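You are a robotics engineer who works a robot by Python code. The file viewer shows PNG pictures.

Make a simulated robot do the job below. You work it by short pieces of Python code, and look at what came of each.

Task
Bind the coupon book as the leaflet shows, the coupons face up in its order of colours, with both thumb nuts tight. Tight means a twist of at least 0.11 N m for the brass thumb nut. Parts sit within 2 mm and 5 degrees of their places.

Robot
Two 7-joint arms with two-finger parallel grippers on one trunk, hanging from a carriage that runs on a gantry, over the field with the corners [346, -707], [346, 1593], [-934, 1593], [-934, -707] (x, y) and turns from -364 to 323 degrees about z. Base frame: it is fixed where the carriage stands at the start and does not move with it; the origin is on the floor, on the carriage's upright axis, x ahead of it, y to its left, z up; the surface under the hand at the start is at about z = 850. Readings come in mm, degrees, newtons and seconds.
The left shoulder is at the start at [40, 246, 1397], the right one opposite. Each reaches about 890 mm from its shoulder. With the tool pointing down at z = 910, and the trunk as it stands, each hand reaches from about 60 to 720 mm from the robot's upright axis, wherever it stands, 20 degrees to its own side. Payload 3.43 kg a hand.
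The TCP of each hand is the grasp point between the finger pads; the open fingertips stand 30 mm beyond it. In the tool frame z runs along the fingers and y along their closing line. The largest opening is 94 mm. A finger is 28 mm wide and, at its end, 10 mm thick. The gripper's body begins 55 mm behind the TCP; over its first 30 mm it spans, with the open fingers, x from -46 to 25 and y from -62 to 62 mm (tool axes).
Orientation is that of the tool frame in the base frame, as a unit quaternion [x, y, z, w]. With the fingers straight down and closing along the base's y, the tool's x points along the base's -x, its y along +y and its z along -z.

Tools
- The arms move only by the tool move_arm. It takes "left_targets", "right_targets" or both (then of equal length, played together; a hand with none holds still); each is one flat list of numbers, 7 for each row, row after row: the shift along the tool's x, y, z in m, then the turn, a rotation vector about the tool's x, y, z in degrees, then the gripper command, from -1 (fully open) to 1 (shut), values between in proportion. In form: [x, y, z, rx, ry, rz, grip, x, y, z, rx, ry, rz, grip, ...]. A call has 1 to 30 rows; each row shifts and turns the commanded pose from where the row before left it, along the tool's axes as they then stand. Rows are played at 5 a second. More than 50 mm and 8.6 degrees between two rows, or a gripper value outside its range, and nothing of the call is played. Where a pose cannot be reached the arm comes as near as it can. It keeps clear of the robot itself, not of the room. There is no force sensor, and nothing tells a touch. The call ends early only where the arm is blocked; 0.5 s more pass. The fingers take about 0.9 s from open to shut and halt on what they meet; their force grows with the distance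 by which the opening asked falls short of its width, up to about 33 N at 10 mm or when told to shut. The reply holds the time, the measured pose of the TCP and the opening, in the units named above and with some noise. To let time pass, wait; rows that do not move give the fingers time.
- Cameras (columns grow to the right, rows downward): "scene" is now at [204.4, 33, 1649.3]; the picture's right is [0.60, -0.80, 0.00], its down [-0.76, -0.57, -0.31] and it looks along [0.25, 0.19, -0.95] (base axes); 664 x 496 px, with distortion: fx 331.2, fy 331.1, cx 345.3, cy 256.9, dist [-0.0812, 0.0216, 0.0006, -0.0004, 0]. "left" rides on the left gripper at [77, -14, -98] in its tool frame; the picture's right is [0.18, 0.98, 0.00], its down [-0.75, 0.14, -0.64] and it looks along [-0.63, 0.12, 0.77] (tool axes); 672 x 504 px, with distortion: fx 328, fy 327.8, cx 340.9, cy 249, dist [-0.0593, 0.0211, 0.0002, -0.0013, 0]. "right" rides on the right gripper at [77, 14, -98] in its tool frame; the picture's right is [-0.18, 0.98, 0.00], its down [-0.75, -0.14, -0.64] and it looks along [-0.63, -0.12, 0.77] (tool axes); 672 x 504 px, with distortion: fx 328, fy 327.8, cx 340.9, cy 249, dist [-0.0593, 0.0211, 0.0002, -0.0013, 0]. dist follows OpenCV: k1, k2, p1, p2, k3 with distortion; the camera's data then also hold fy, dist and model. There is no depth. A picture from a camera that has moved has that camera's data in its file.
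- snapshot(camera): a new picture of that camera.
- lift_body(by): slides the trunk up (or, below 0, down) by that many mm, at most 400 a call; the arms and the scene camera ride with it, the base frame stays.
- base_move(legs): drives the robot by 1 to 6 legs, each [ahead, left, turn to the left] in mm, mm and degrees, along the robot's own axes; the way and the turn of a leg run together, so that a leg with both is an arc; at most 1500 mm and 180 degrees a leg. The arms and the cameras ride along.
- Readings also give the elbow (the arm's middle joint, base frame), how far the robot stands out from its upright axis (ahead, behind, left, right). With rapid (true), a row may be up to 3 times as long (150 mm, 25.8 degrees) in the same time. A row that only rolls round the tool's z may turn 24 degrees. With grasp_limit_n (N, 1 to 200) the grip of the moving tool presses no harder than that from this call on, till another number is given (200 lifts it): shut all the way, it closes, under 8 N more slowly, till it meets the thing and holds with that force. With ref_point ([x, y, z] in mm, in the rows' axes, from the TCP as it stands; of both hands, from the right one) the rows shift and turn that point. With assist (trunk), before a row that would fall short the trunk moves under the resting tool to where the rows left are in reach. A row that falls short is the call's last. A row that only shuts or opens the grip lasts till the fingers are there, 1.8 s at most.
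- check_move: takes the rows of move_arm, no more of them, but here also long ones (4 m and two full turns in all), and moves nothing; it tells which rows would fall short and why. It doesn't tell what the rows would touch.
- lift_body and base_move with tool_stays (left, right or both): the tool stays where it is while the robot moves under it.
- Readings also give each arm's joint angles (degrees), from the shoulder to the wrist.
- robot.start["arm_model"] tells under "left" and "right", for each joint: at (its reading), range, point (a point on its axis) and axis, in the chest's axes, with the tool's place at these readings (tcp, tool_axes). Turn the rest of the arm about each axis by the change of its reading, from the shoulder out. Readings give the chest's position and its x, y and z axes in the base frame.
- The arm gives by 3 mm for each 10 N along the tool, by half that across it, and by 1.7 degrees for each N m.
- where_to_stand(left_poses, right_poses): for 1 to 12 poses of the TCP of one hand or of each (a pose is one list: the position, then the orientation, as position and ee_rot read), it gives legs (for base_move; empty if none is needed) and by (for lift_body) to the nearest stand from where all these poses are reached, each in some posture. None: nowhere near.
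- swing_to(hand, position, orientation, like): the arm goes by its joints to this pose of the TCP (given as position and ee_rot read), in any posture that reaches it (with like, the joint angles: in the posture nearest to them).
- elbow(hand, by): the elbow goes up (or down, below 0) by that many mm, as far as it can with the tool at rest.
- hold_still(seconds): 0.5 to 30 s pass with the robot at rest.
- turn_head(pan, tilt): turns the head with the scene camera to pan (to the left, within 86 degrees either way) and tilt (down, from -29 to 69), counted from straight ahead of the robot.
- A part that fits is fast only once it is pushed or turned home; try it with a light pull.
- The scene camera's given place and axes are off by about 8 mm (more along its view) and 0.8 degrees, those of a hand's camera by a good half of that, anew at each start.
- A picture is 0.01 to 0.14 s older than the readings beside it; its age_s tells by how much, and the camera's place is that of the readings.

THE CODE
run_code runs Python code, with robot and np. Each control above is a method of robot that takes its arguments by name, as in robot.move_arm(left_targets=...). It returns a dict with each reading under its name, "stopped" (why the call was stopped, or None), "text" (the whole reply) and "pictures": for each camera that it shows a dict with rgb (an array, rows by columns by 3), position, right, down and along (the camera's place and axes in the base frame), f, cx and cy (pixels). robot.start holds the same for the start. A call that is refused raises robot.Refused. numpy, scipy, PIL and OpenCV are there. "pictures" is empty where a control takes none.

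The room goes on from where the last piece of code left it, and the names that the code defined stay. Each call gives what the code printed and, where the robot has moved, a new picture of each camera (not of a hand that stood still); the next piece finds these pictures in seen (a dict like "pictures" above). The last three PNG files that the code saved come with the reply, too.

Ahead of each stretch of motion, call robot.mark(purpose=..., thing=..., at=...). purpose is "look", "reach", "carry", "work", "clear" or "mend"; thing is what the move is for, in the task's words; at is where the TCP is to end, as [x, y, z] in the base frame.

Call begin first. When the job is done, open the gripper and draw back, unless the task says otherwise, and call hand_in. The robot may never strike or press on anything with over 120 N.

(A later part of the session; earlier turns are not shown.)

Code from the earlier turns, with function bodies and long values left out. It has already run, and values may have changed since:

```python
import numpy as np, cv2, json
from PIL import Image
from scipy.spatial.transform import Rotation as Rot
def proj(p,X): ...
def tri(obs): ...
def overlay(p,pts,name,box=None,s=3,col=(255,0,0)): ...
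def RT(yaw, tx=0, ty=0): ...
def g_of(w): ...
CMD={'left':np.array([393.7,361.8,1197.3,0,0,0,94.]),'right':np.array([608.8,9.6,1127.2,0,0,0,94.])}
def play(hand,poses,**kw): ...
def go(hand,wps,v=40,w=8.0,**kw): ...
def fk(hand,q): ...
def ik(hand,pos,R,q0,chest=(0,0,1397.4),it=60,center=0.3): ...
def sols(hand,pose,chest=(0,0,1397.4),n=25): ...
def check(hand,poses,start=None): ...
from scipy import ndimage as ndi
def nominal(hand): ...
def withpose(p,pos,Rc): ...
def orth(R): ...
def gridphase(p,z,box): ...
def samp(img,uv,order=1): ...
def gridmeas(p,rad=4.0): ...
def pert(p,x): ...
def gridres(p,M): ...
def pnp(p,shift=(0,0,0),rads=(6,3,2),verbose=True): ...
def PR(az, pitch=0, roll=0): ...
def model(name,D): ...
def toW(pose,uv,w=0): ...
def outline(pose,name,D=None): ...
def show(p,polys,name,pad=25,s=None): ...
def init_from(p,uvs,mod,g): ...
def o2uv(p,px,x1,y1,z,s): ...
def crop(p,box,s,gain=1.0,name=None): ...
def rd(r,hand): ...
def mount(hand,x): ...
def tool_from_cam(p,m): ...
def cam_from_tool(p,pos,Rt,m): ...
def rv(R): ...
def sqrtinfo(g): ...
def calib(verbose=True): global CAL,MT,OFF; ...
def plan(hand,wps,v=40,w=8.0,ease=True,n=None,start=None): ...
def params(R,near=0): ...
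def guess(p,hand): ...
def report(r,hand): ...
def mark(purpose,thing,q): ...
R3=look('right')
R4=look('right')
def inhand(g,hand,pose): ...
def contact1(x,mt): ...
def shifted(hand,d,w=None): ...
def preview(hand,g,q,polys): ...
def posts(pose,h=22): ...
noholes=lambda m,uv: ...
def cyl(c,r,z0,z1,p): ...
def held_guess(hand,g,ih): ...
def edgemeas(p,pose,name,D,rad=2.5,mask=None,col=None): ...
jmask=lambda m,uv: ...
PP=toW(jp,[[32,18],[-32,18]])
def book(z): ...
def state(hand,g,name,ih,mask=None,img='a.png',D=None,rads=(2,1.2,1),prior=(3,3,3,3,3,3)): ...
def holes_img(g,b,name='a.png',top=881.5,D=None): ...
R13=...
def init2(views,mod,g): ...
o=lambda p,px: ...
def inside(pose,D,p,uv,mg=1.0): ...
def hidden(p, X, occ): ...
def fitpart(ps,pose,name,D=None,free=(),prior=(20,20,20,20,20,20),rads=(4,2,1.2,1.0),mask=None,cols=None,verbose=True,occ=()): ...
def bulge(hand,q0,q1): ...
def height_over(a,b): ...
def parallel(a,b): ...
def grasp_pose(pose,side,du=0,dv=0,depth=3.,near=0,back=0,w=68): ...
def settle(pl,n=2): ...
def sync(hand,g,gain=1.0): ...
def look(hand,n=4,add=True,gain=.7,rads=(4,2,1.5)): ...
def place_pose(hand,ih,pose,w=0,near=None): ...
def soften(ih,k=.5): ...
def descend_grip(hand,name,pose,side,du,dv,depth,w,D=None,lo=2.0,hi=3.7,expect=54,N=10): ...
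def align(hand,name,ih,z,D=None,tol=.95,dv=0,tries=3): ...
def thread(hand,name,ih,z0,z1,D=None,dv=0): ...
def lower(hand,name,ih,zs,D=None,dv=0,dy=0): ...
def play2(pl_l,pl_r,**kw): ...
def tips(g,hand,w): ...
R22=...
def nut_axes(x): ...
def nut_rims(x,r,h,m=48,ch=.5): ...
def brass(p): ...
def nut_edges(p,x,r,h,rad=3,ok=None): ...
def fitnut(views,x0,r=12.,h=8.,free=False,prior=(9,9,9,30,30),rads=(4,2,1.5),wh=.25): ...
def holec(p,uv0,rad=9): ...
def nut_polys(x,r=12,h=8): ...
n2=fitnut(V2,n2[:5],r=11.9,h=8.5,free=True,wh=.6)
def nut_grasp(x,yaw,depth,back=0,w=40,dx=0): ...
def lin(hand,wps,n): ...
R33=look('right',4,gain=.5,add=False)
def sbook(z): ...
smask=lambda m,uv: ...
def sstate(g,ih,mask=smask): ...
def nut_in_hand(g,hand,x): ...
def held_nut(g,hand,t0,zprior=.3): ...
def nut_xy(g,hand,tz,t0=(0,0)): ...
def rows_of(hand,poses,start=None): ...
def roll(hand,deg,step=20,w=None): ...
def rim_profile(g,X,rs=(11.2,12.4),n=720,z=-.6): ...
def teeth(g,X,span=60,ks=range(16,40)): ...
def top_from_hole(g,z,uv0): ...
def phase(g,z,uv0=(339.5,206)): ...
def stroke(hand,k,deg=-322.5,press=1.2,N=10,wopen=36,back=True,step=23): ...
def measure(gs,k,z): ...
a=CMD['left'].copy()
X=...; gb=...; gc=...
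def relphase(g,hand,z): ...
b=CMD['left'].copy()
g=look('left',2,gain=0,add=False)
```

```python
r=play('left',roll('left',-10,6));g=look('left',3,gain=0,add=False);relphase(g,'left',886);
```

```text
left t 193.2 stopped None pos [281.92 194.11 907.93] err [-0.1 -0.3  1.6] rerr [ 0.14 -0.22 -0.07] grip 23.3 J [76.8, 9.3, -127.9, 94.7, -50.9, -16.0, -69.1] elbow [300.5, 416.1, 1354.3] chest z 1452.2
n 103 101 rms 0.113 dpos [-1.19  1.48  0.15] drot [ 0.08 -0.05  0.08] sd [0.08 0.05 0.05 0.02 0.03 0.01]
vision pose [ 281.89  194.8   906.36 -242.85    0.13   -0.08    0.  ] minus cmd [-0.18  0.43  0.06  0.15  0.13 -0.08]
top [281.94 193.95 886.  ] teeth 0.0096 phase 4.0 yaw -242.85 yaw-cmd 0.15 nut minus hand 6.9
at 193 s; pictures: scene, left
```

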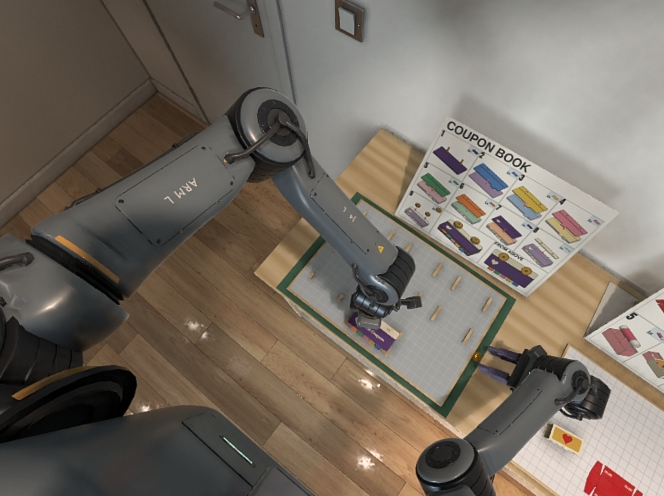

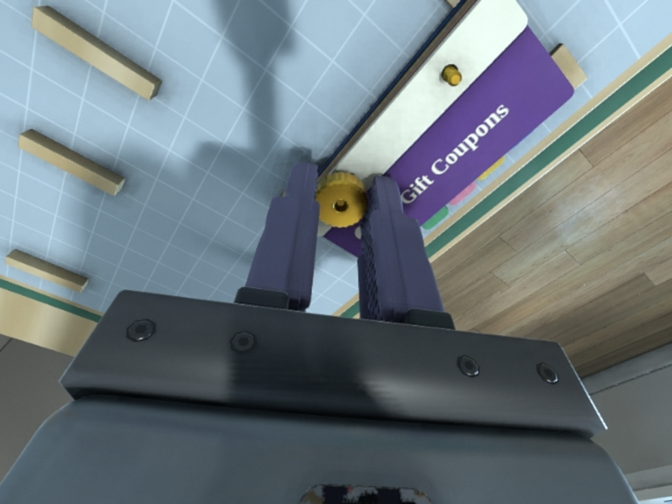

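```python
mark('work','thumb nut: tighten',CMD['left'])
r=play('left',np.vstack([[CMD['left']],roll('left',-12,6)]),grasp_limit_n=20);g=look('left',3,gain=0,add=False);relphase(g,'left',886);
print('reading yaw',params(Rot.from_quat(r['left_ee_rot']).as_matrix(),CMD['left'][3]))
```

```text
left t 194.4 stopped None pos [281.62 194.51 907.93] err [-0.4  0.1  1.6] rerr [-0.41  0.03  0.21] grip 23.3 J [76.6, 10.0, -127.1, 94.9, -51.5, -16.1, -81.9] elbow [301.9, 421.8, 1355.9] chest z 1450.5
n 108 104 rms 0.102 dpos [-1.84  0.33  0.11] drot [ 0.08  0.05 -0.06] sd [0.06 0.04 0.06 0.02 0.02 0.01]
vision pose [ 281.69  195.19  906.4  -255.12   -0.24   -0.01    0.  ] minus cmd [-0.38  0.81  0.1  -0.12 -0.24 -0.01]
top [281.24 193.17 886.  ] teeth 0.0109 phase 0.8 yaw -255.12 yaw-cmd -0.12 nut minus hand 0.9
reading yaw [-255.21   -0.41    0.03]
at 194 s; pictures: scene, left
```

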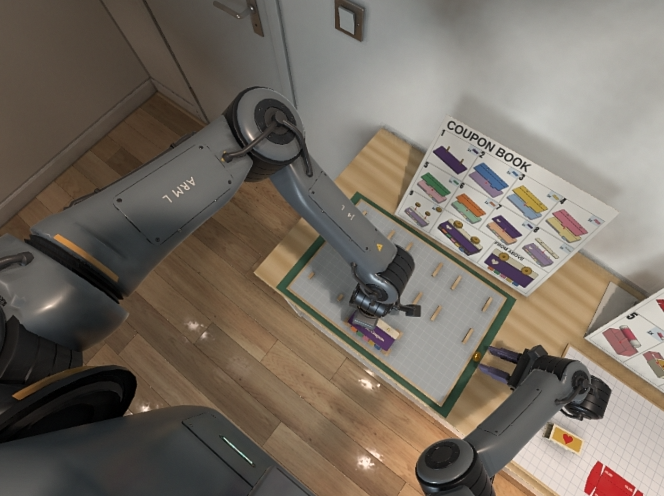

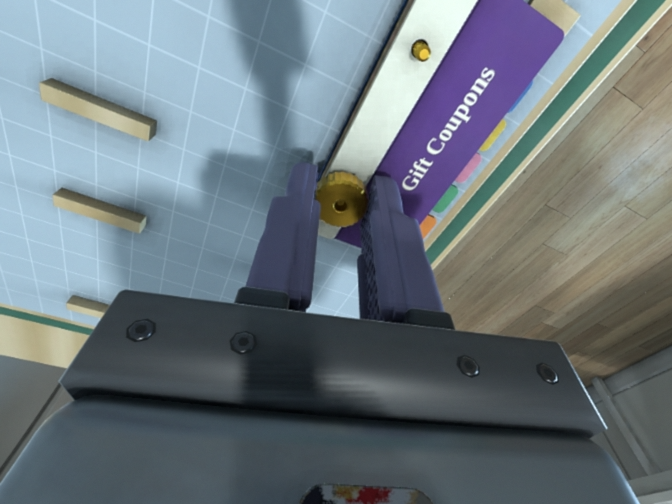

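```python
L50=g
b=CMD['left'].copy();b[6]=34
r=play('left',[b]);L51=look('left',3,gain=0,add=False);relphase(L51,'left',886)
ims=[]
for g in(L50,L51):
    g2=dict(g);g2['rgb']=np.clip(g['rgb']*1.2,0,255).astype(np.uint8)
    overlay(g2,outline(book(870.8),'cover')[:1]+cyl(PP[0],2.5,874,881,g)+nut_polys(np.r_[PP[1,:2],886,0,0],11.9,8.6),'a.png',(295,0,585,260),3.6);ims.append(np.array(Image.open('a.png')))
Image.fromarray(ims[0]).save('a.png');Image.fromarray(ims[1]).save('b.png')
```

```text
left t 195.6 stopped None pos [281.52 194.51 907.93] err [-0.5  0.1  1.6] rerr [-0.25  0.05  0.21] grip 33.9 J [76.6, 10.0, -127.1, 94.9, -51.5, -16.1, -81.9] elbow [301.9, 421.8, 1355.9] chest z 1450.5
n 108 104 rms 0.104 dpos [-1.82  0.3   0.08] drot [ 0.11  0.02 -0.07] sd [0.05 0.04 0.05 0.02 0.02 0.01]
vision pose [ 281.6   195.15  906.41 -255.15   -0.19   -0.04   34.  ] minus cmd [-0.47  0.78  0.11 -0.15 -0.19 -0.04]
top [281.71 193.94 886.  ] teeth 0.0096 phase 4.6 yaw -255.15 yaw-cmd -0.15 nut minus hand 4.8
at 196 s; pictures: scene, left, a.png, b.png
```

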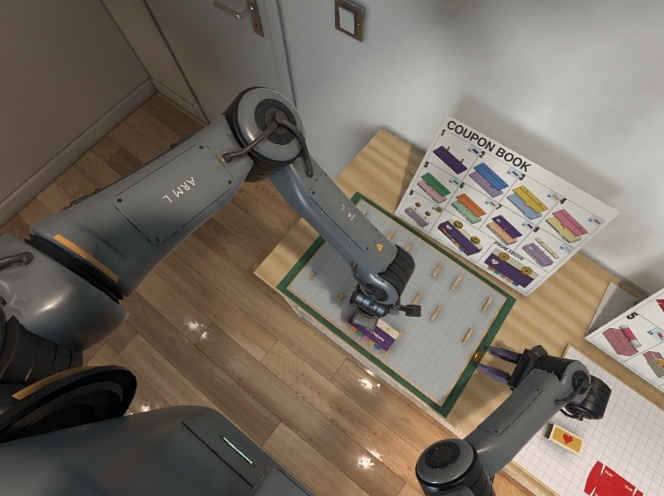

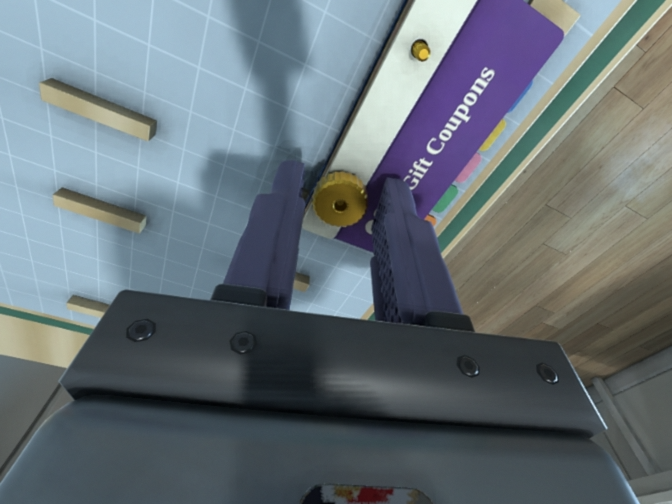

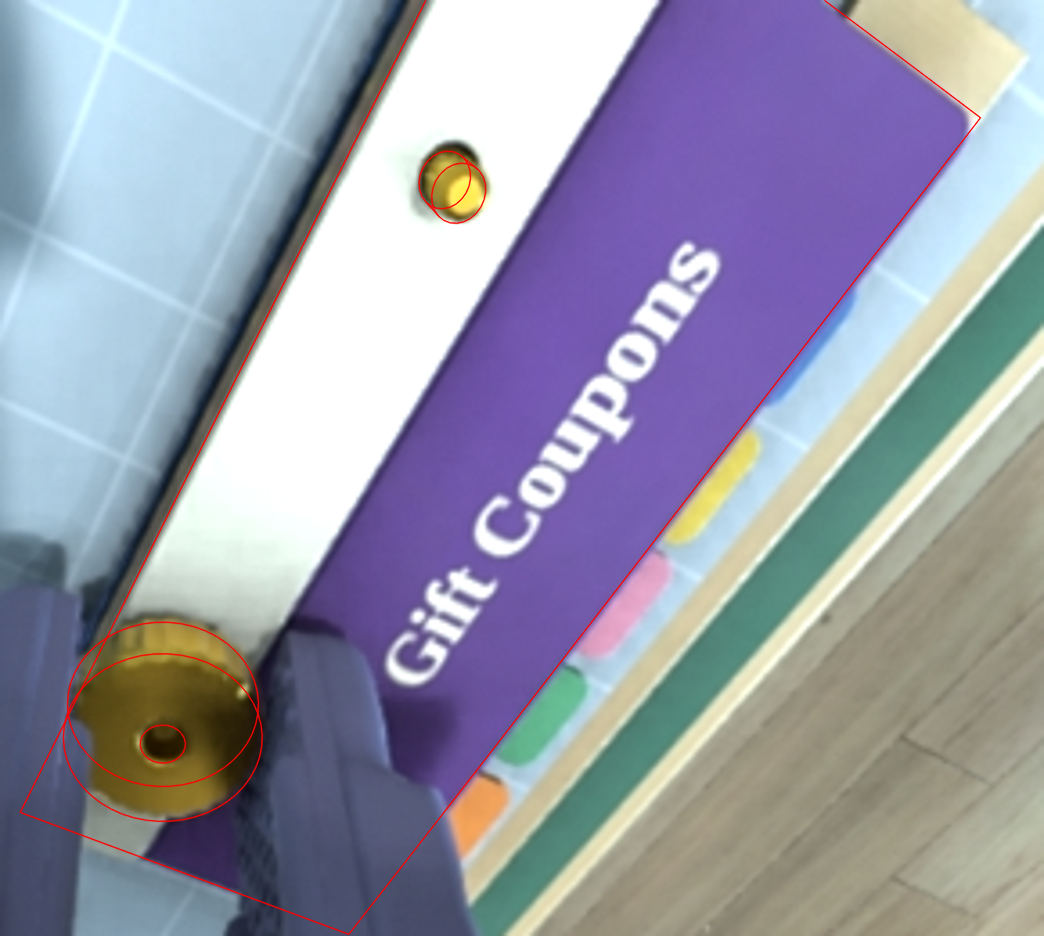

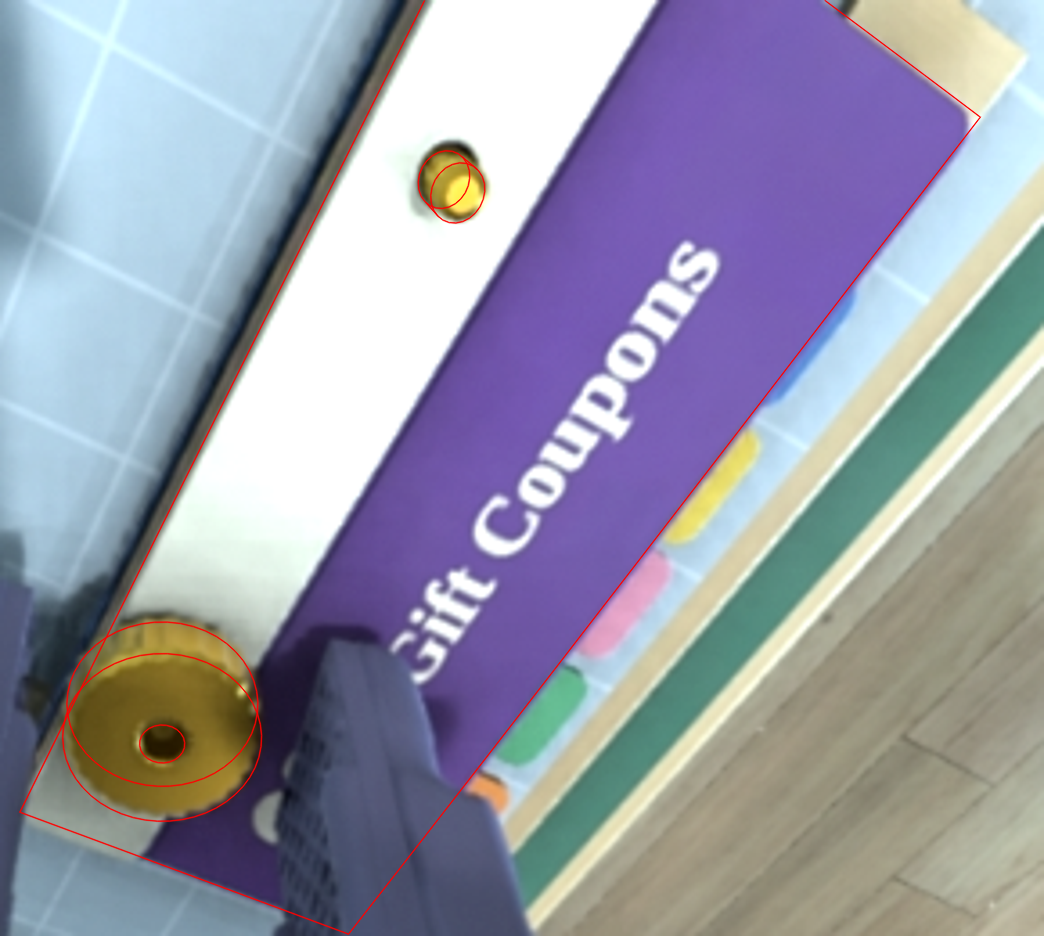

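```python
def holec(p,uv0,rad=9):
    u,v=np.round(uv0).astype(int);R_=16;y0=max(v-R_,0);w=np.log(p['rgb'][y0:v+R_+1,u-R_:u+R_+1].astype(float)[...,:2].mean(2)+8)
    w=ndi.zoom(w,4,order=3,grid_mode=True,mode='nearest');yy,xx=np.mgrid[-40:41,-40:41]/4.
    e=np.hypot(xx/6.0,yy/5.1);k=(e<.95)/(e<.95).sum()-((e>1.05)&(e<1.45))/((e>1.05)&(e<1.45)).sum()
    w=np.minimum(w,np.percentile(w,60))
    c=cv2.filter2D(w,-1,k);Y,X_=np.mgrid[:c.shape[0],:c.shape[1]];U=(X_+.5)/4-.5+u-R_;V=(Y+.5)/4-.5+y0
    c[np.hypot(U-uv0[0],V-uv0[1])>rad]=9
    i,j=np.unravel_index(np.argmin(c),c.shape)
    dj=.5*(c[i,j-1]-c[i,j+1])/(c[i,j-1]-2*c[i,j]+c[i,j+1]);di=.5*(c[i-1,j]-c[i+1,j])/(c[i-1,j]-2*c[i,j]+c[i+1,j])
    return np.array([U[i,j]+dj/4,V[i,j]+di/4])
relphase(L50,'left',886);relphase(L51,'left',886);measure([gb,gc],1,886.4)
a=CMD['left']+[.1,-.6,0,0,0,0,0]
pl=roll('left',-18.7,8);pl[:,:3]=a[:3]
b=pl[-1].copy();b[6]=0
r=play('left',np.vstack([pl,[b]]),grasp_limit_n=16);g=look('left',3,gain=0,add=False);relphase(g,'left',886)
r=play('left',roll('left',-6,3));g=look('left',3,gain=0,add=False);relphase(g,'left',886);
```

```text
top [281.76 194.09 886.  ] teeth 0.0092 phase 5.2 yaw -255.12 yaw-cmd -0.12 nut minus hand 5.3
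top [281.75 193.99 886.  ] teeth 0.0095 phase 4.9 yaw -255.15 yaw-cmd -0.15 nut minus hand 5.0
NUT TOP [282.59 194.66 886.43] [0.04 0.04]
left t 197.8 stopped None pos [282.22 194.41 906.53] err [0.1 0.6 0.2] rerr [-0.25 -0.07  0.19] grip 21.8 J [76.5, 9.9, -126.9, 94.7, -51.8, -15.9, -100.5] elbow [303.7, 421.3, 1353.8] chest z 1450.9
n 101 95 rms 0.092 dpos [0.1  0.48 1.23] drot [-0.01 -0.12 -0.03] sd [0.06 0.06 0.07 0.02 0.02 0.01]
vision pose [ 282.46  194.47  907.18 -273.75   -0.26   -0.05    0.  ] minus cmd [ 0.29  0.69  0.88 -0.05 -0.26 -0.05]
top [282.25 194.   886.  ] teeth 0.008 phase 5.1 yaw -273.75 yaw-cmd -0.05 nut minus hand -6.1
left t 198.7 stopped None pos [282.42 194.31 906.53] err [0.3 0.5 0.2] rerr [-0.34 -0.13 -0.46] grip 21.8 J [77.2, 9.3, -128.0, 94.8, -51.0, -15.4, -105.4] elbow [305.3, 416.2, 1357.4] chest z 1450.9
n 99 94 rms 0.087 dpos [-1.44 -0.32 -0.05] drot [ 0.07 -0.04  0.11] sd [0.05 0.06 0.06 0.02 0.02 0.01]
vision pose [ 282.69  194.35  907.12 -279.14   -0.25   -0.06    0.  ] minus cmd [ 0.52  0.58  0.82  0.56 -0.25 -0.06]
top [282.46 193.93 886.  ] teeth 0.0058 phase 0.1 yaw -279.14 yaw-cmd 0.56 nut minus hand -5.8
at 199 s; pictures: scene, left
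```

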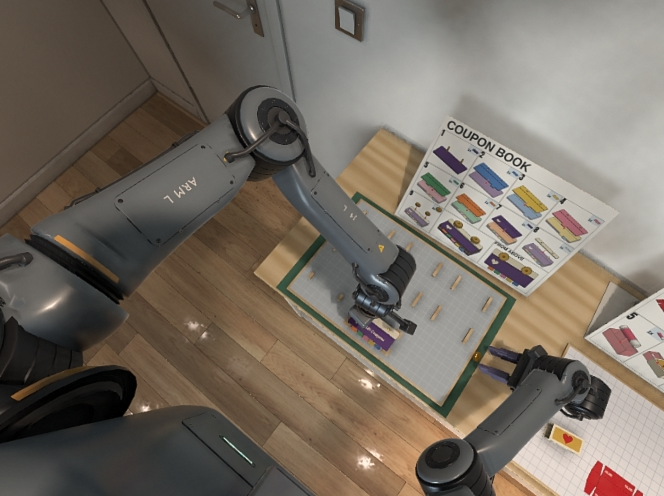

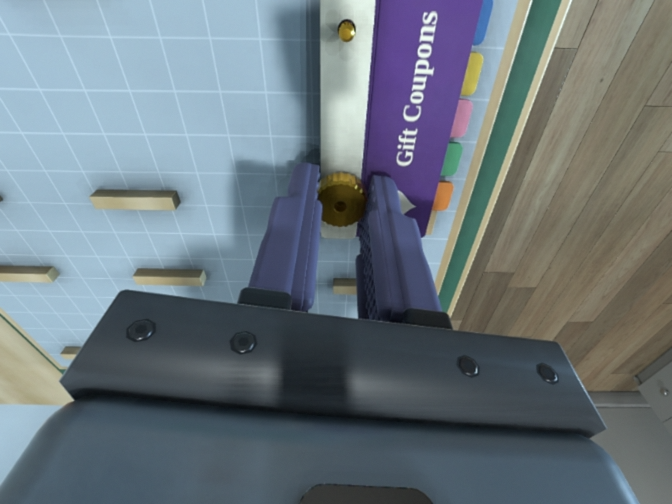

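```python
r=play('left',roll('left',-5,3));g=look('left',3,gain=0,add=False);relphase(g,'left',886);
```

```text
left t 199.6 stopped None pos [282.42 194.31 906.63] err [0.3 0.5 0.3] rerr [-0.16  0.02 -0.16] grip 21.8 J [75.7, 10.3, -126.0, 94.3, -52.4, -16.4, -111.9] elbow [301.3, 422.4, 1351.7] chest z 1452.7
n 98 90 rms 0.067 dpos [-0.98 -0.29  0.88] drot [ 0.01 -0.01  0.02] sd [0.05 0.06 0.06 0.02 0.02 0.01]
vision pose [ 282.73  194.32  907.23 -284.4    -0.3     0.04    0.  ] minus cmd [ 0.56  0.54  0.93  0.3  -0.3   0.04]
top [282.52 193.98 886.  ] teeth 0.0045 phase -4.4 yaw -284.4 yaw-cmd 0.3 nut minus hand -5.0
at 200 s; pictures: scene, left
```

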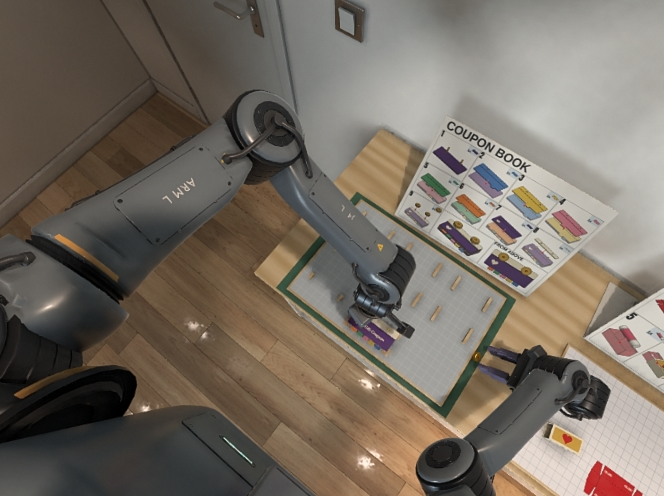

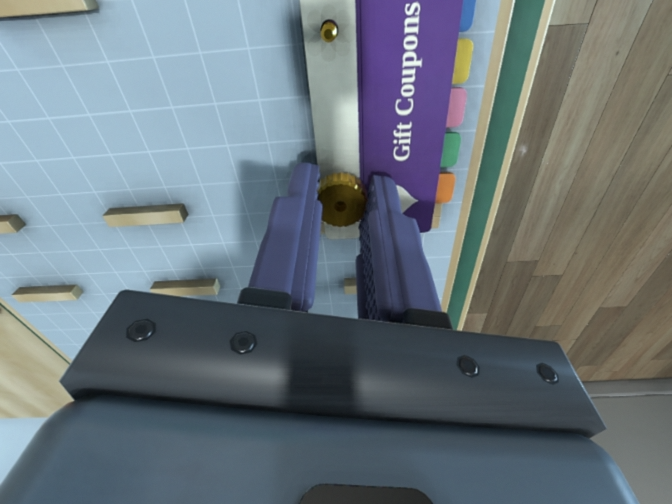

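```python
ph0=-4.4
for i in range(4):
    r=play('left',roll('left',-6,3));g=look('left',3,gain=0,add=False);ph=relphase(g,'left',886)
    d=(ph0-ph+4)%15-4;ph0=ph;print('   nut turned',round(d,1),'opening',r['left_grip_width'])
    if d<3 or r['left_grip_width']>22.3:break
```

```text
left t 200.5 stopped None pos [282.32 194.21 906.53] err [0.2 0.4 0.2] rerr [-0.19 -0.13 -0.75] grip 21.8 J [76.4, 9.5, -127.2, 94.5, -51.7, -16.2, -116.5] elbow [301.5, 416.9, 1354.4] chest z 1452.7
n 99 92 rms 0.075 dpos [-1.09 -0.05  0.06] drot [0.08 0.01 0.14] sd [0.05 0.07 0.06 0.02 0.02 0.01]
vision pose [ 282.62  194.19  907.13 -289.86   -0.1    -0.24    0.  ] minus cmd [ 0.45  0.41  0.83  0.84 -0.1  -0.24]
top [282.53 193.93 886.  ] teeth 0.0046 phase 5.2 yaw -289.86 yaw-cmd 0.84 nut minus hand -4.9
   nut turned 5.4 opening 21.8
left t 201.3 stopped None pos [282.12 193.51 907.93] err [-0.  -0.3  1.6] rerr [-0.1  -0.06 -0.46] grip 22.2 J [77.3, 9.0, -128.4, 94.9, -50.6, -15.8, -122.0] elbow [303.1, 415.7, 1356.7] chest z 1452.7
n 109 98 rms 0.066 dpos [-0.82 -0.19 -0.33] drot [ 0.04 -0.    0.12] sd [0.04 0.06 0.06 0.02 0.01 0.01]
vision pose [ 282.25  193.71  907.26 -296.16    0.03   -0.12    0.  ] minus cmd [ 0.08 -0.07  0.96  0.54  0.03 -0.12]
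top [282.43 193.97 886.  ] teeth 0.0057 phase 3.2 yaw -296.16 yaw-cmd 0.54 nut minus hand -0.6
   nut turned 2.0 opening 22.2
at 201 s; pictures: scene, left
```

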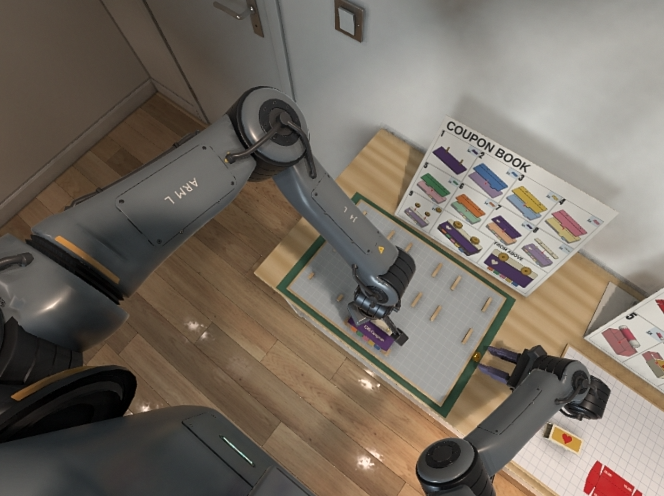

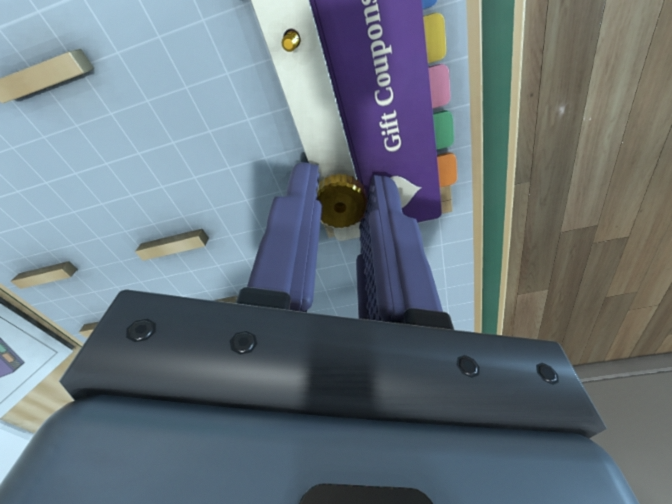

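```python
mark('clear','thumb nut',[310,400,965])
b=CMD['left'].copy();b[6]=40
r=play('left',[b]);L52=look('left',3,gain=1,add=False);relphase(L52,'left',886)
b=CMD['left'].copy()
pl=plan('left',[b+[0,0,22,0,0,0,0],b+[4,30,42,3,0,0,0],[310,400,965,-270,0,0,40]],v=36)
res=check('left',pl)
if 'every row' in res['text']:
    r=play('left',pl)
R34=look('right',4,gain=.7,add=False)
V2=[(R3,np.array([124.5,238.2])),(R13,np.array([372,33.])),(R4,None),(R22,None),(R33,holec(R33,(335,190),6)),(R34,holec(R34,(336,190),6))]
n2=fitnut(V2,n2[:5],r=11.9,h=8.6,wh=.4);nut_in_hand(R34,'right',n2)
ims=[]
for g in(R3,R13,R22,R34):
    uv=proj(g,n2[:3])[0].astype(int);y0=max(uv[1]-40,0);overlay(g,nut_polys(n2,*n2[5:]),'a.png',(uv[0]-40,y0,uv[0]+40,y0+80),7);ims.append(np.array(Image.open('a.png')))
Image.fromarray(np.vstack([np.hstack(ims[:2]),np.hstack(ims[2:])])).save('a.png')
```

```text
left t 202.0 stopped None pos [282.32 196.11 907.83] err [0.2 2.3 1.5] rerr [-0.08  0.35  0.12] grip 40.2 J [77.3, 9.3, -128.5, 95.0, -50.2, -15.4, -122.9] elbow [300.8, 415.9, 1357.8] chest z 1452.7
n 98 90 rms 0.055 dpos [0.29 0.4  0.1 ] drot [-0.   -0.07  0.05] sd [0.04 0.07 0.06 0.02 0.01 0.01]
vision pose [ 281.    194.81  907.22 -296.78   -0.18    0.34   40.  ] minus cmd [-1.17  1.04  0.92 -0.08 -0.18  0.34]
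top [282.14 194.04 886.  ] teeth 0.0074 phase 2.1 yaw -296.78 yaw-cmd 0.0 nut minus hand -1.1
every row is in reach
left t 204.1 stopped None pos [310.22 398.91 965.93] err [ 0.2 -1.1  0.9] rerr [0.08 0.08 0.16] grip 40.2 J [83.3, 46.8, -123.8, 108.8, -53.9, -16.2, -122.3] elbow [227.9, 614.1, 1403.1] chest z 1451.4
n 105 105 rms 0.024 dpos [ 0.61 -0.52 -1.75] drot [-0.06  0.02  0.01] sd [0.07 0.08 0.05 0.03 0.02 0.01]
vision pose [ 367.67 -120.43  896.79  -91.61    4.46   40.4    40.  ] minus cmd [ 1.12  0.57 -0.81 -0.15  0.23 -0.04]
nut [362.95 -89.27 859.44   3.94 -41.44  11.91   8.6 ] n [54, 55, 58, 33, 55, 56] mad 0.75 sd [0.06 0.05 0.08 0.64 0.51 0.02 0.01]
nut in hand [-0.71 -2.1  48.81] axis lean [-0.88 -0.05]
at 204 s; pictures: scene, left, a.png
```

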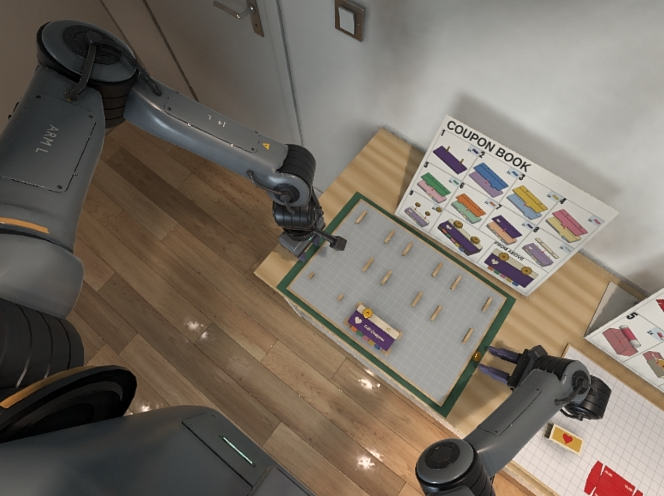

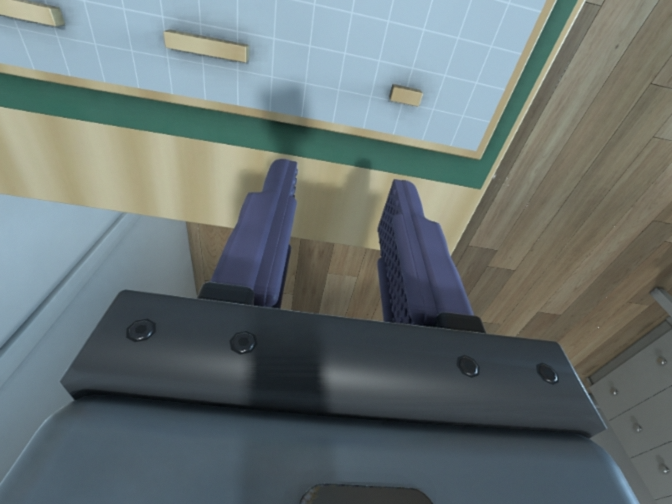

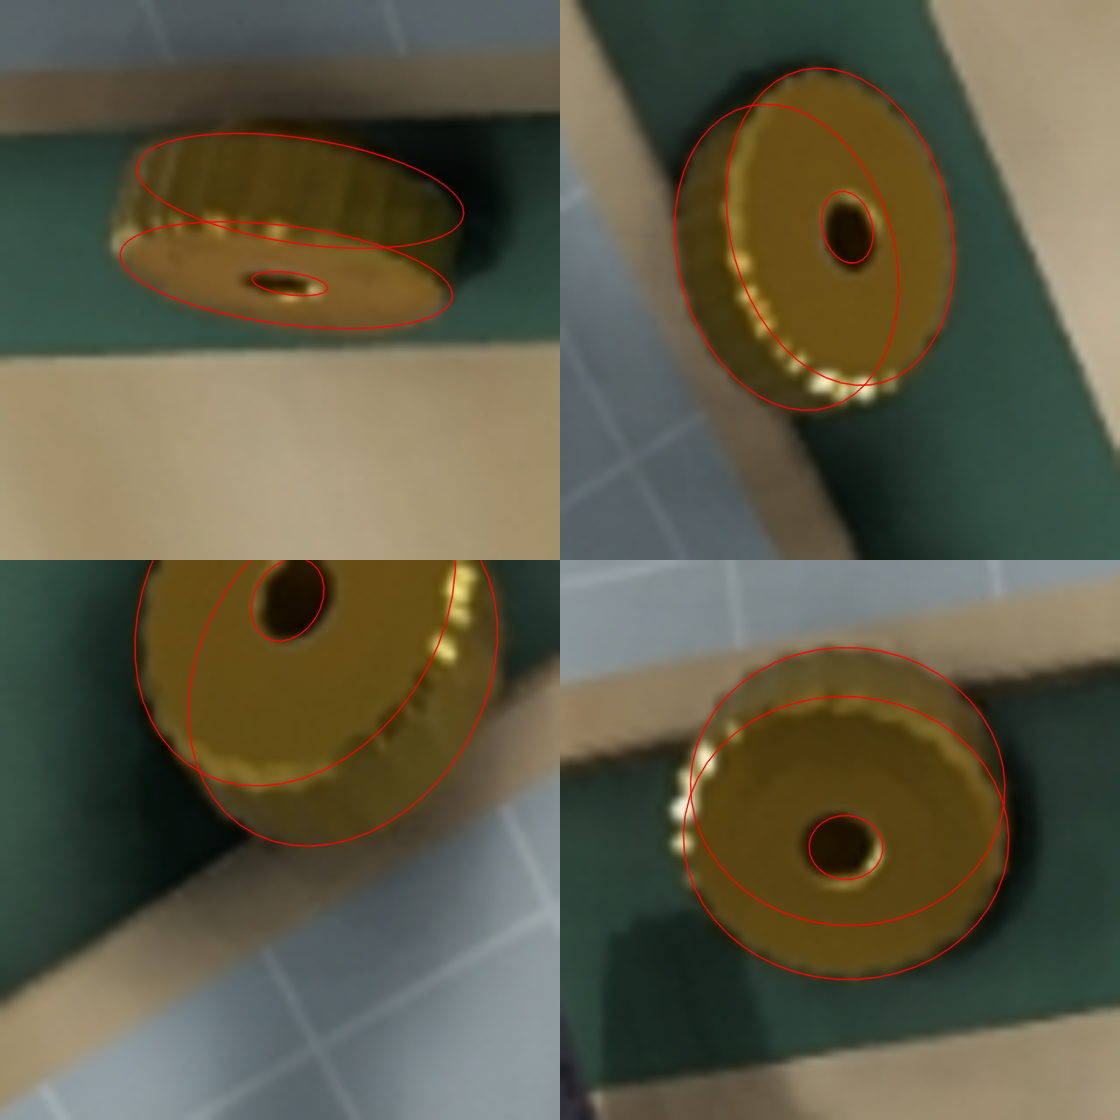

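```python
n2[0]=362.65;n2[3]=3
mark('reach','second thumb nut',nut_grasp(n2,-90,4))
q=nut_grasp(n2,-90,4.0,w=40,dx=.4);print(q,(np.array([[a,b,30] for a in(-14,14) for b in(-28,-20,20,28)])@RT(*q[3:6]).T+q[:3])[:,2])
q1=nut_grasp(n2,-90,4.0,back=2,w=40,dx=.4)
pl=settle(plan('right',[q1],v=8),1);res=check('right',pl)
if 'every row' in res['text']:
    r=play('right',pl);R35=look('right',3,gain=.6,add=False);t=nut_in_hand(R35,'right',n2)
    print(holec(R35,proj(R35,n2[:3])[0],6),proj(R35,n2[:3]-.4*nut_axes(n2)[2]))
```

```text
[ 363.68 -106.17  879.18  -91.13    3.28   41.36   40.  ] [848.93 848.51 846.42 846.   867.42 867.   864.91 864.49]
every row is in reach
right t 205.1 stopped None pos [ 361.82 -105.89  881.33] err [-1.9  1.6  0.6] rerr [ 0.03 -0.07  0.01] grip 39.7 J [19.6, -11.9, 33.9, 67.5, 57.8, -107.8, 6.2] elbow [120.5, -55.2, 1145.2] chest z 1451.4
n 107 107 rms 0.026 dpos [ 0.58 -1.29 -0.87] drot [0.04 0.05 0.01] sd [0.06 0.07 0.04 0.02 0.02 0.01]
vision pose [ 363.01 -106.91  881.85  -91.17    3.28   41.36   40.  ] minus cmd [-0.75  0.58  1.16 -0.03 -0.    0.01]
nut in hand [-1.58  0.8  28.46] axis lean [0.01 0.02]
[341.12 212.81] [[342.02 212.91]]
at 205 s; pictures: scene, right
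```

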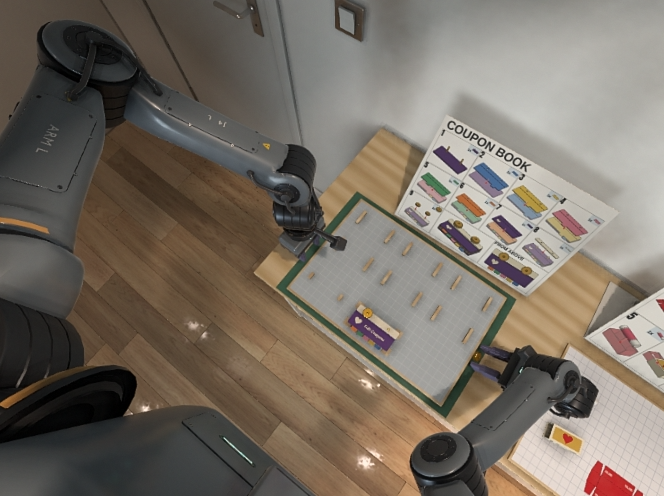

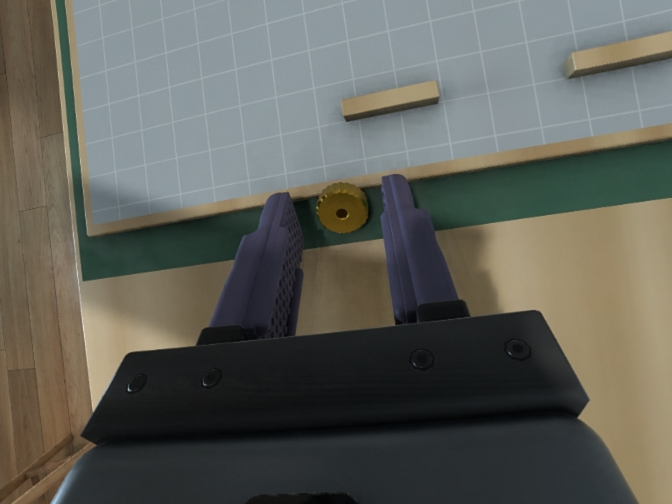

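```python
q=nut_grasp(n2,-90,4.3,w=40,dx=.4);q[0]-=.3
r=play('right',[q,q]);R36=look('right',3,gain=.6,add=False);t=nut_in_hand(R36,'right',n2)
print(tips(R36,'right',52))
```

```text
right t 205.7 stopped None pos [ 363.52 -105.29  879.13] err [0.1 0.7 0.2] rerr [ 0.03 -0.07  0.01] grip 39.7 J [20.2, -12.1, 34.7, 66.6, 57.6, -107.0, 5.9] elbow [123.3, -53.0, 1142.4] chest z 1451.4
n 107 107 rms 0.026 dpos [-0.03 -0.49 -1.61] drot [ 0.03  0.16 -0.02] sd [0.06 0.07 0.04 0.02 0.01 0.01]
vision pose [ 364.49 -106.05  879.11  -91.14    3.27   41.35   40.  ] minus cmd [ 1.12 -0.08  0.15 -0.   -0.   -0.01]
nut in hand [-0.47 -0.82 25.89] axis lean [-0.01  0.01]
[848.75 867.24 846.03 864.52]
at 206 s; pictures: scene
```

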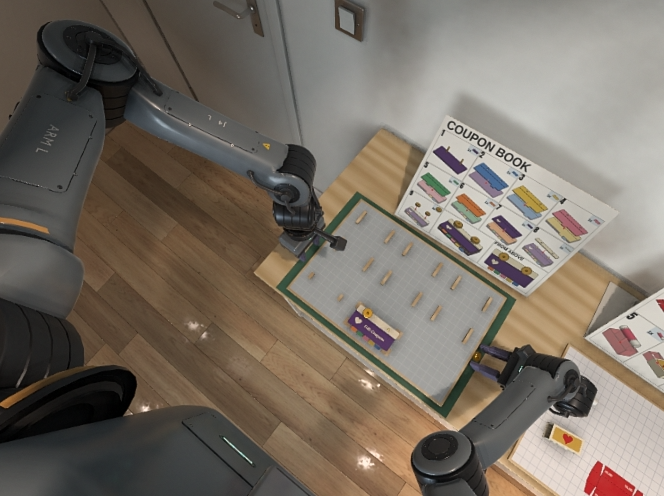

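```python
b=CMD['right'].copy();b[6]=0
r=play('right',[b],grasp_limit_n=14)
if 20.5<r['right_grip_width']<25:
    R37=look('right',2,gain=.5,add=False)
    mark('carry','second thumb nut',[282,130.3,914])
    r=play('right',plan('right',[CMD['right']+[0,-5,14,0,0,0,0]],v=6));R38=look('right',3,gain=.5,add=False)
    for g in(R36,R37,R38): nut_xy(g,'right',25.9)
    Image.fromarray(np.hstack([crop(R36,(295,165,390,255),5,2.0),crop(R37,(295,165,390,255),5,2.0),crop(R38,(295,165,390,255),5,2.0)])).save('b.png')
```

```text
right t 207.4 stopped None pos [ 363.02 -105.59  879.23] err [-1.   0.4  0.2] rerr [ 0.03 -0.06  0.  ] grip 21.8 J [20.1, -12.1, 34.7, 66.7, 57.6, -107.0, 5.9] elbow [123.3, -53.0, 1142.4] chest z 1451.4
n 105 105 rms 0.027 dpos [-0.05 -0.5  -1.52] drot [ 0.02  0.16 -0.02] sd [0.06 0.07 0.04 0.02 0.01 0.01]
vision pose [ 364.01 -106.39  879.19  -91.11    3.25   41.34    0.  ] minus cmd [-0.04 -0.38  0.14  0.02 -0.02 -0.02]
right t 208.5 stopped None pos [ 363.12 -111.29  891.53] err [-0.9 -0.1 -1.6] rerr [-0.04 -0.13 -0.01] grip 21.8 J [18.6, -11.0, 31.7, 69.6, 58.0, -110.4, 7.5] elbow [111.3, -57.5, 1140.2] chest z 1451.4
n 114 114 rms 0.027 dpos [-1.38  0.68 -0.87] drot [0.04 0.11 0.08] sd [0.07 0.07 0.05 0.03 0.02 0.01]
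vision pose [ 363.89 -111.72  892.12  -91.14    3.25   41.28    0.  ] minus cmd [-0.13 -0.52 -0.99 -0.01 -0.01 -0.06]
hole px [337.06 214.47] in hand [-0.33 -1.26 25.9 ] top [362.21 -89.17 859.55]
hole px [338.97 213.86] in hand [-0.16 -0.34 25.9 ] top [362.65 -89.39 859.69]
hole px [338.88 213.86] in hand [-0.15 -0.38 25.9 ] top [362.51 -94.73 872.62]
at 209 s; pictures: scene, right, b.png
```

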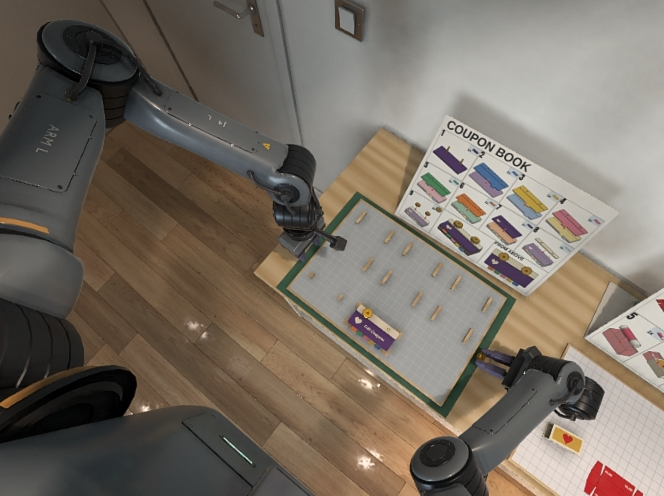

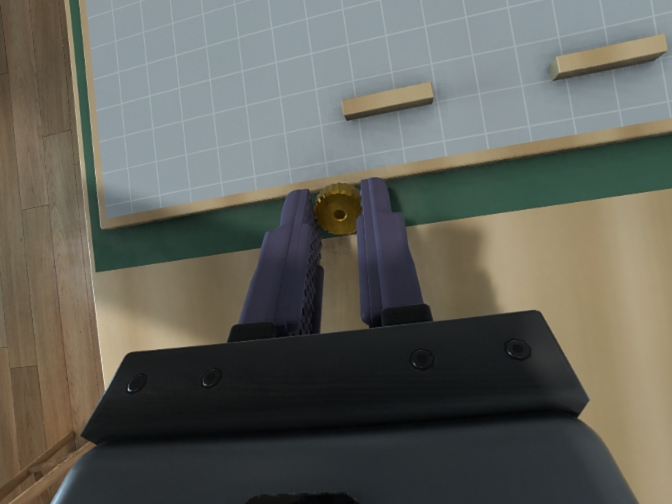

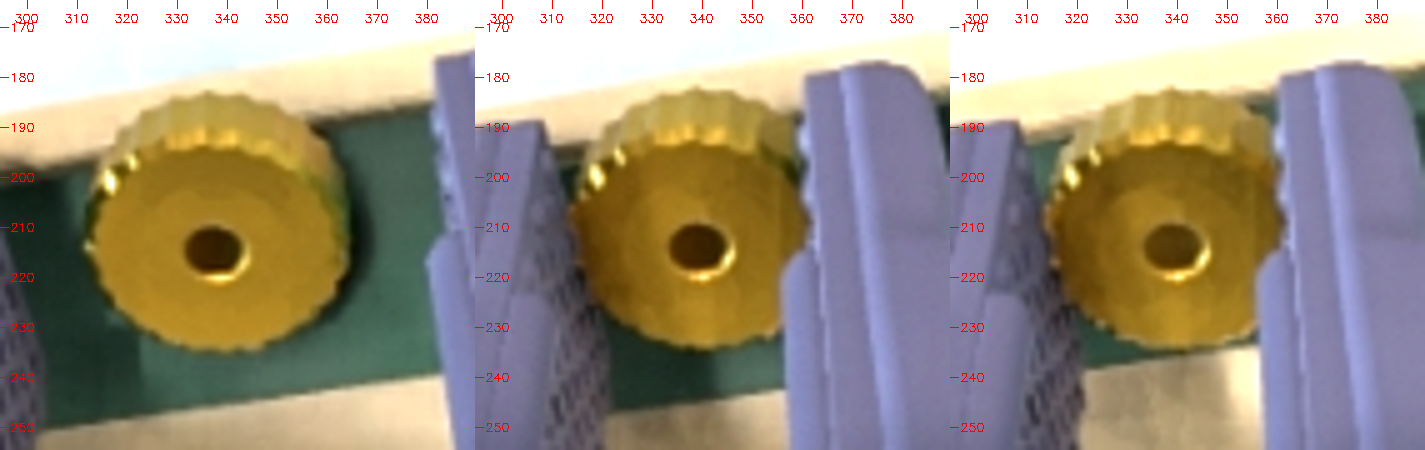

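```python
t=np.array([-.15,-.2,25.9]);yaw=200
q=np.r_[np.r_[PP[0,:2],901]-RT(yaw)@t,yaw,0,0,0]
pl=plan('right',[[378,-92,918,-62,1,22,0],[385,-30,924,5,0,0,0],[335,65,928,110,0,0,0],q+[5,-6,2,-14,0,0,0],q],v=30,w=8.4);print(len(pl))
sub=pl[np.round(np.linspace(0,len(pl)-1,20)).astype(int)]
res=check('right',list(sub)+[q-[0,0,12,0,0,0,0]]+[np.r_[q[:2],913,y,0,0,0] for y in np.linspace(170,-115,9)])
res2=check('right',pl[:30])
if 'every row' in res['text'] and 'every row' in res2['text']:
    r=play('right',settle(pl,1));R39=look('right',3,gain=.55)
    t,X=nut_xy(R39,'right',25.9);print('off',X[:2]-PP[0,:2])
```

```text
37
every row is in reach
every row is in reach
right t 215.0 stopped None pos [311.22  95.91 929.63] err [-0.2 -0.   1. ] rerr [ 0.    0.   -0.36] grip 21.8 J [-0.7, -4.2, -21.3, 95.3, -33.8, -97.5, -91.1] elbow [6.4, -72.9, 1113.6] chest z 1451.4
right t 216.9 stopped None pos [280.22 131.81 927.33] err [-2.   1.7  0.4] rerr [ 0.07  0.25 -0.04] grip 21.8 J [-1.0, -7.5, -21.6, 93.1, -56.2, -98.5, -122.2] elbow [5.3, -52.8, 1116.4] chest z 1451.4
n 161 154 rms 0.049 dpos [-1.01  0.12 -0.2 ] drot [ 0.05  0.13 -0.06] sd [0.05 0.03 0.03 0.01 0.02 0.  ]
vision pose [280.13 130.27 927.23 200.04   0.25   0.13   0.  ] minus cmd [-2.09  0.14  0.33  0.04  0.25  0.13]
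hole px [339.32 214.76] in hand [-0.67 -0.27 25.9 ] top [279.42 130.42 901.33]
off [-2.59  0.15]
at 217 s; pictures: scene, right
```

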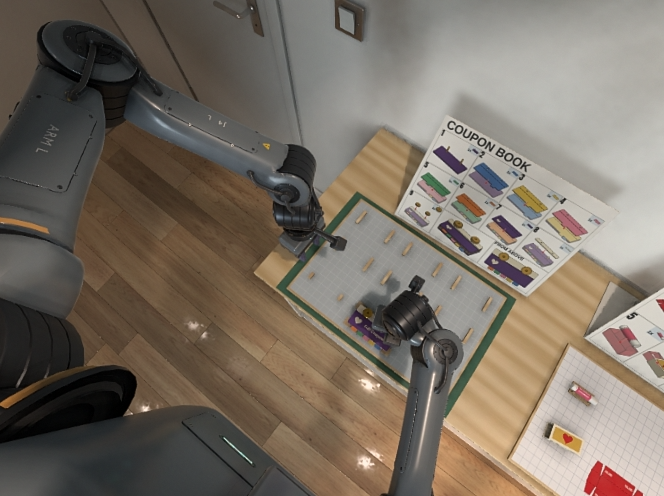

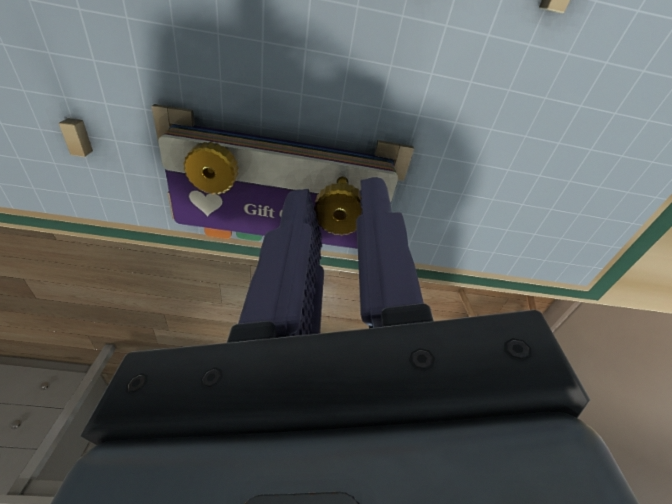

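```python
ims=[]
for g,gain in((L52,1.3),(R39,2.2)):
    uv=proj(g,np.r_[PP[0,:2],880])[0].round().astype(int);g2=dict(g);g2['rgb']=np.clip(g['rgb']*gain,0,255).astype(np.uint8)
    y0=max(uv[1]-30,0)
    overlay(g2,cyl(PP[0],2.5,874,881,g)+cyl(PP[0],1.4,882.2,882.2,g)[:1]+(nut_polys(np.r_[X,0,0],11.9,8.6) if g is R39 else []),'a.png',(uv[0]-35,y0,uv[0]+35,y0+90),9);ims.append(np.array(Image.open('a.png')))
Image.fromarray(np.hstack(ims)).save('a.png')
t[0]=-.45
for k in range(3):
    q=np.r_[np.r_[PP[0,:2],895.6]-RT(yaw)@t,yaw,0,0,0]
    r=play('right',settle(plan('right',[q],v=4,ease=False),1));R40=look('right',3,gain=.55)
    _,X=nut_xy(R40,'right',25.9);print('off',X[:2]-PP[0,:2])
    if np.linalg.norm(X[:2]-PP[0,:2])<.85:break
```

```text
right t 217.6 stopped None pos [280.12 129.91 921.73] err [-2.4 -0.3  0.2] rerr [0.09 0.13 0.08] grip 21.8 J [-0.3, -6.5, -22.3, 92.0, -56.0, -97.2, -121.5] elbow [12.3, -61.6, 1115.0] chest z 1451.4
n 160 153 rms 0.046 dpos [-0.34 -0.18 -0.11] drot [0.08 0.05 0.02] sd [0.05 0.03 0.03 0.01 0.02 0.  ]
vision pose [281.27 129.34 921.13 200.01   0.23   0.11   0.  ] minus cmd [-1.26 -0.83 -0.37  0.01  0.23  0.11]
hole px [339.42 214.71] in hand [-0.66 -0.22 25.9 ] top [280.59 129.44 895.23]
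off [-1.43 -0.83]
right t 218.1 stopped None pos [281.62 128.81 920.93] err [-0.9 -1.4 -0.6] rerr [0.07 0.25 0.08] grip 21.8 J [-0.1, -6.6, -22.2, 91.8, -56.0, -97.1, -121.6] elbow [7.9, -57.5, 1115.0] chest z 1451.4
n 162 155 rms 0.05 dpos [ 0.73 -0.55 -0.64] drot [ 0.07 -0.02 -0.17] sd [0.05 0.03 0.03 0.01 0.02 0.  ]
vision pose [282.99 129.1  921.16 199.96   0.24   0.14   0.  ] minus cmd [ 0.46 -1.07 -0.34 -0.04  0.24  0.14]
hole px [339.44 214.75] in hand [-0.68 -0.21 25.9 ] top [282.3  129.2  895.26]
off [ 0.29 -1.07]
right t 218.7 stopped None pos [282.62 131.61 922.33] err [0.1 1.4 0.8] rerr [-0.45 -0.08  0.08] grip 21.8 J [0.1, -6.7, -22.7, 91.6, -55.8, -97.9, -121.3] elbow [9.3, -57.6, 1118.6] chest z 1451.4
n 161 154 rms 0.049 dpos [ 0.24  0.66 -0.07] drot [ 0.04  0.02 -0.05] sd [0.05 0.03 0.03 0.01 0.02 0.  ]
vision pose [282.41 130.73 922.25 200.02  -0.4   -0.14   0.  ] minus cmd [-0.12  0.56  0.75  0.02 -0.4  -0.14]
hole px [339.38 214.76] in hand [-0.68 -0.24 25.9 ] top [281.69 130.53 896.35]
off [-0.33  0.26]
at 219 s; pictures: scene, right, a.png
```

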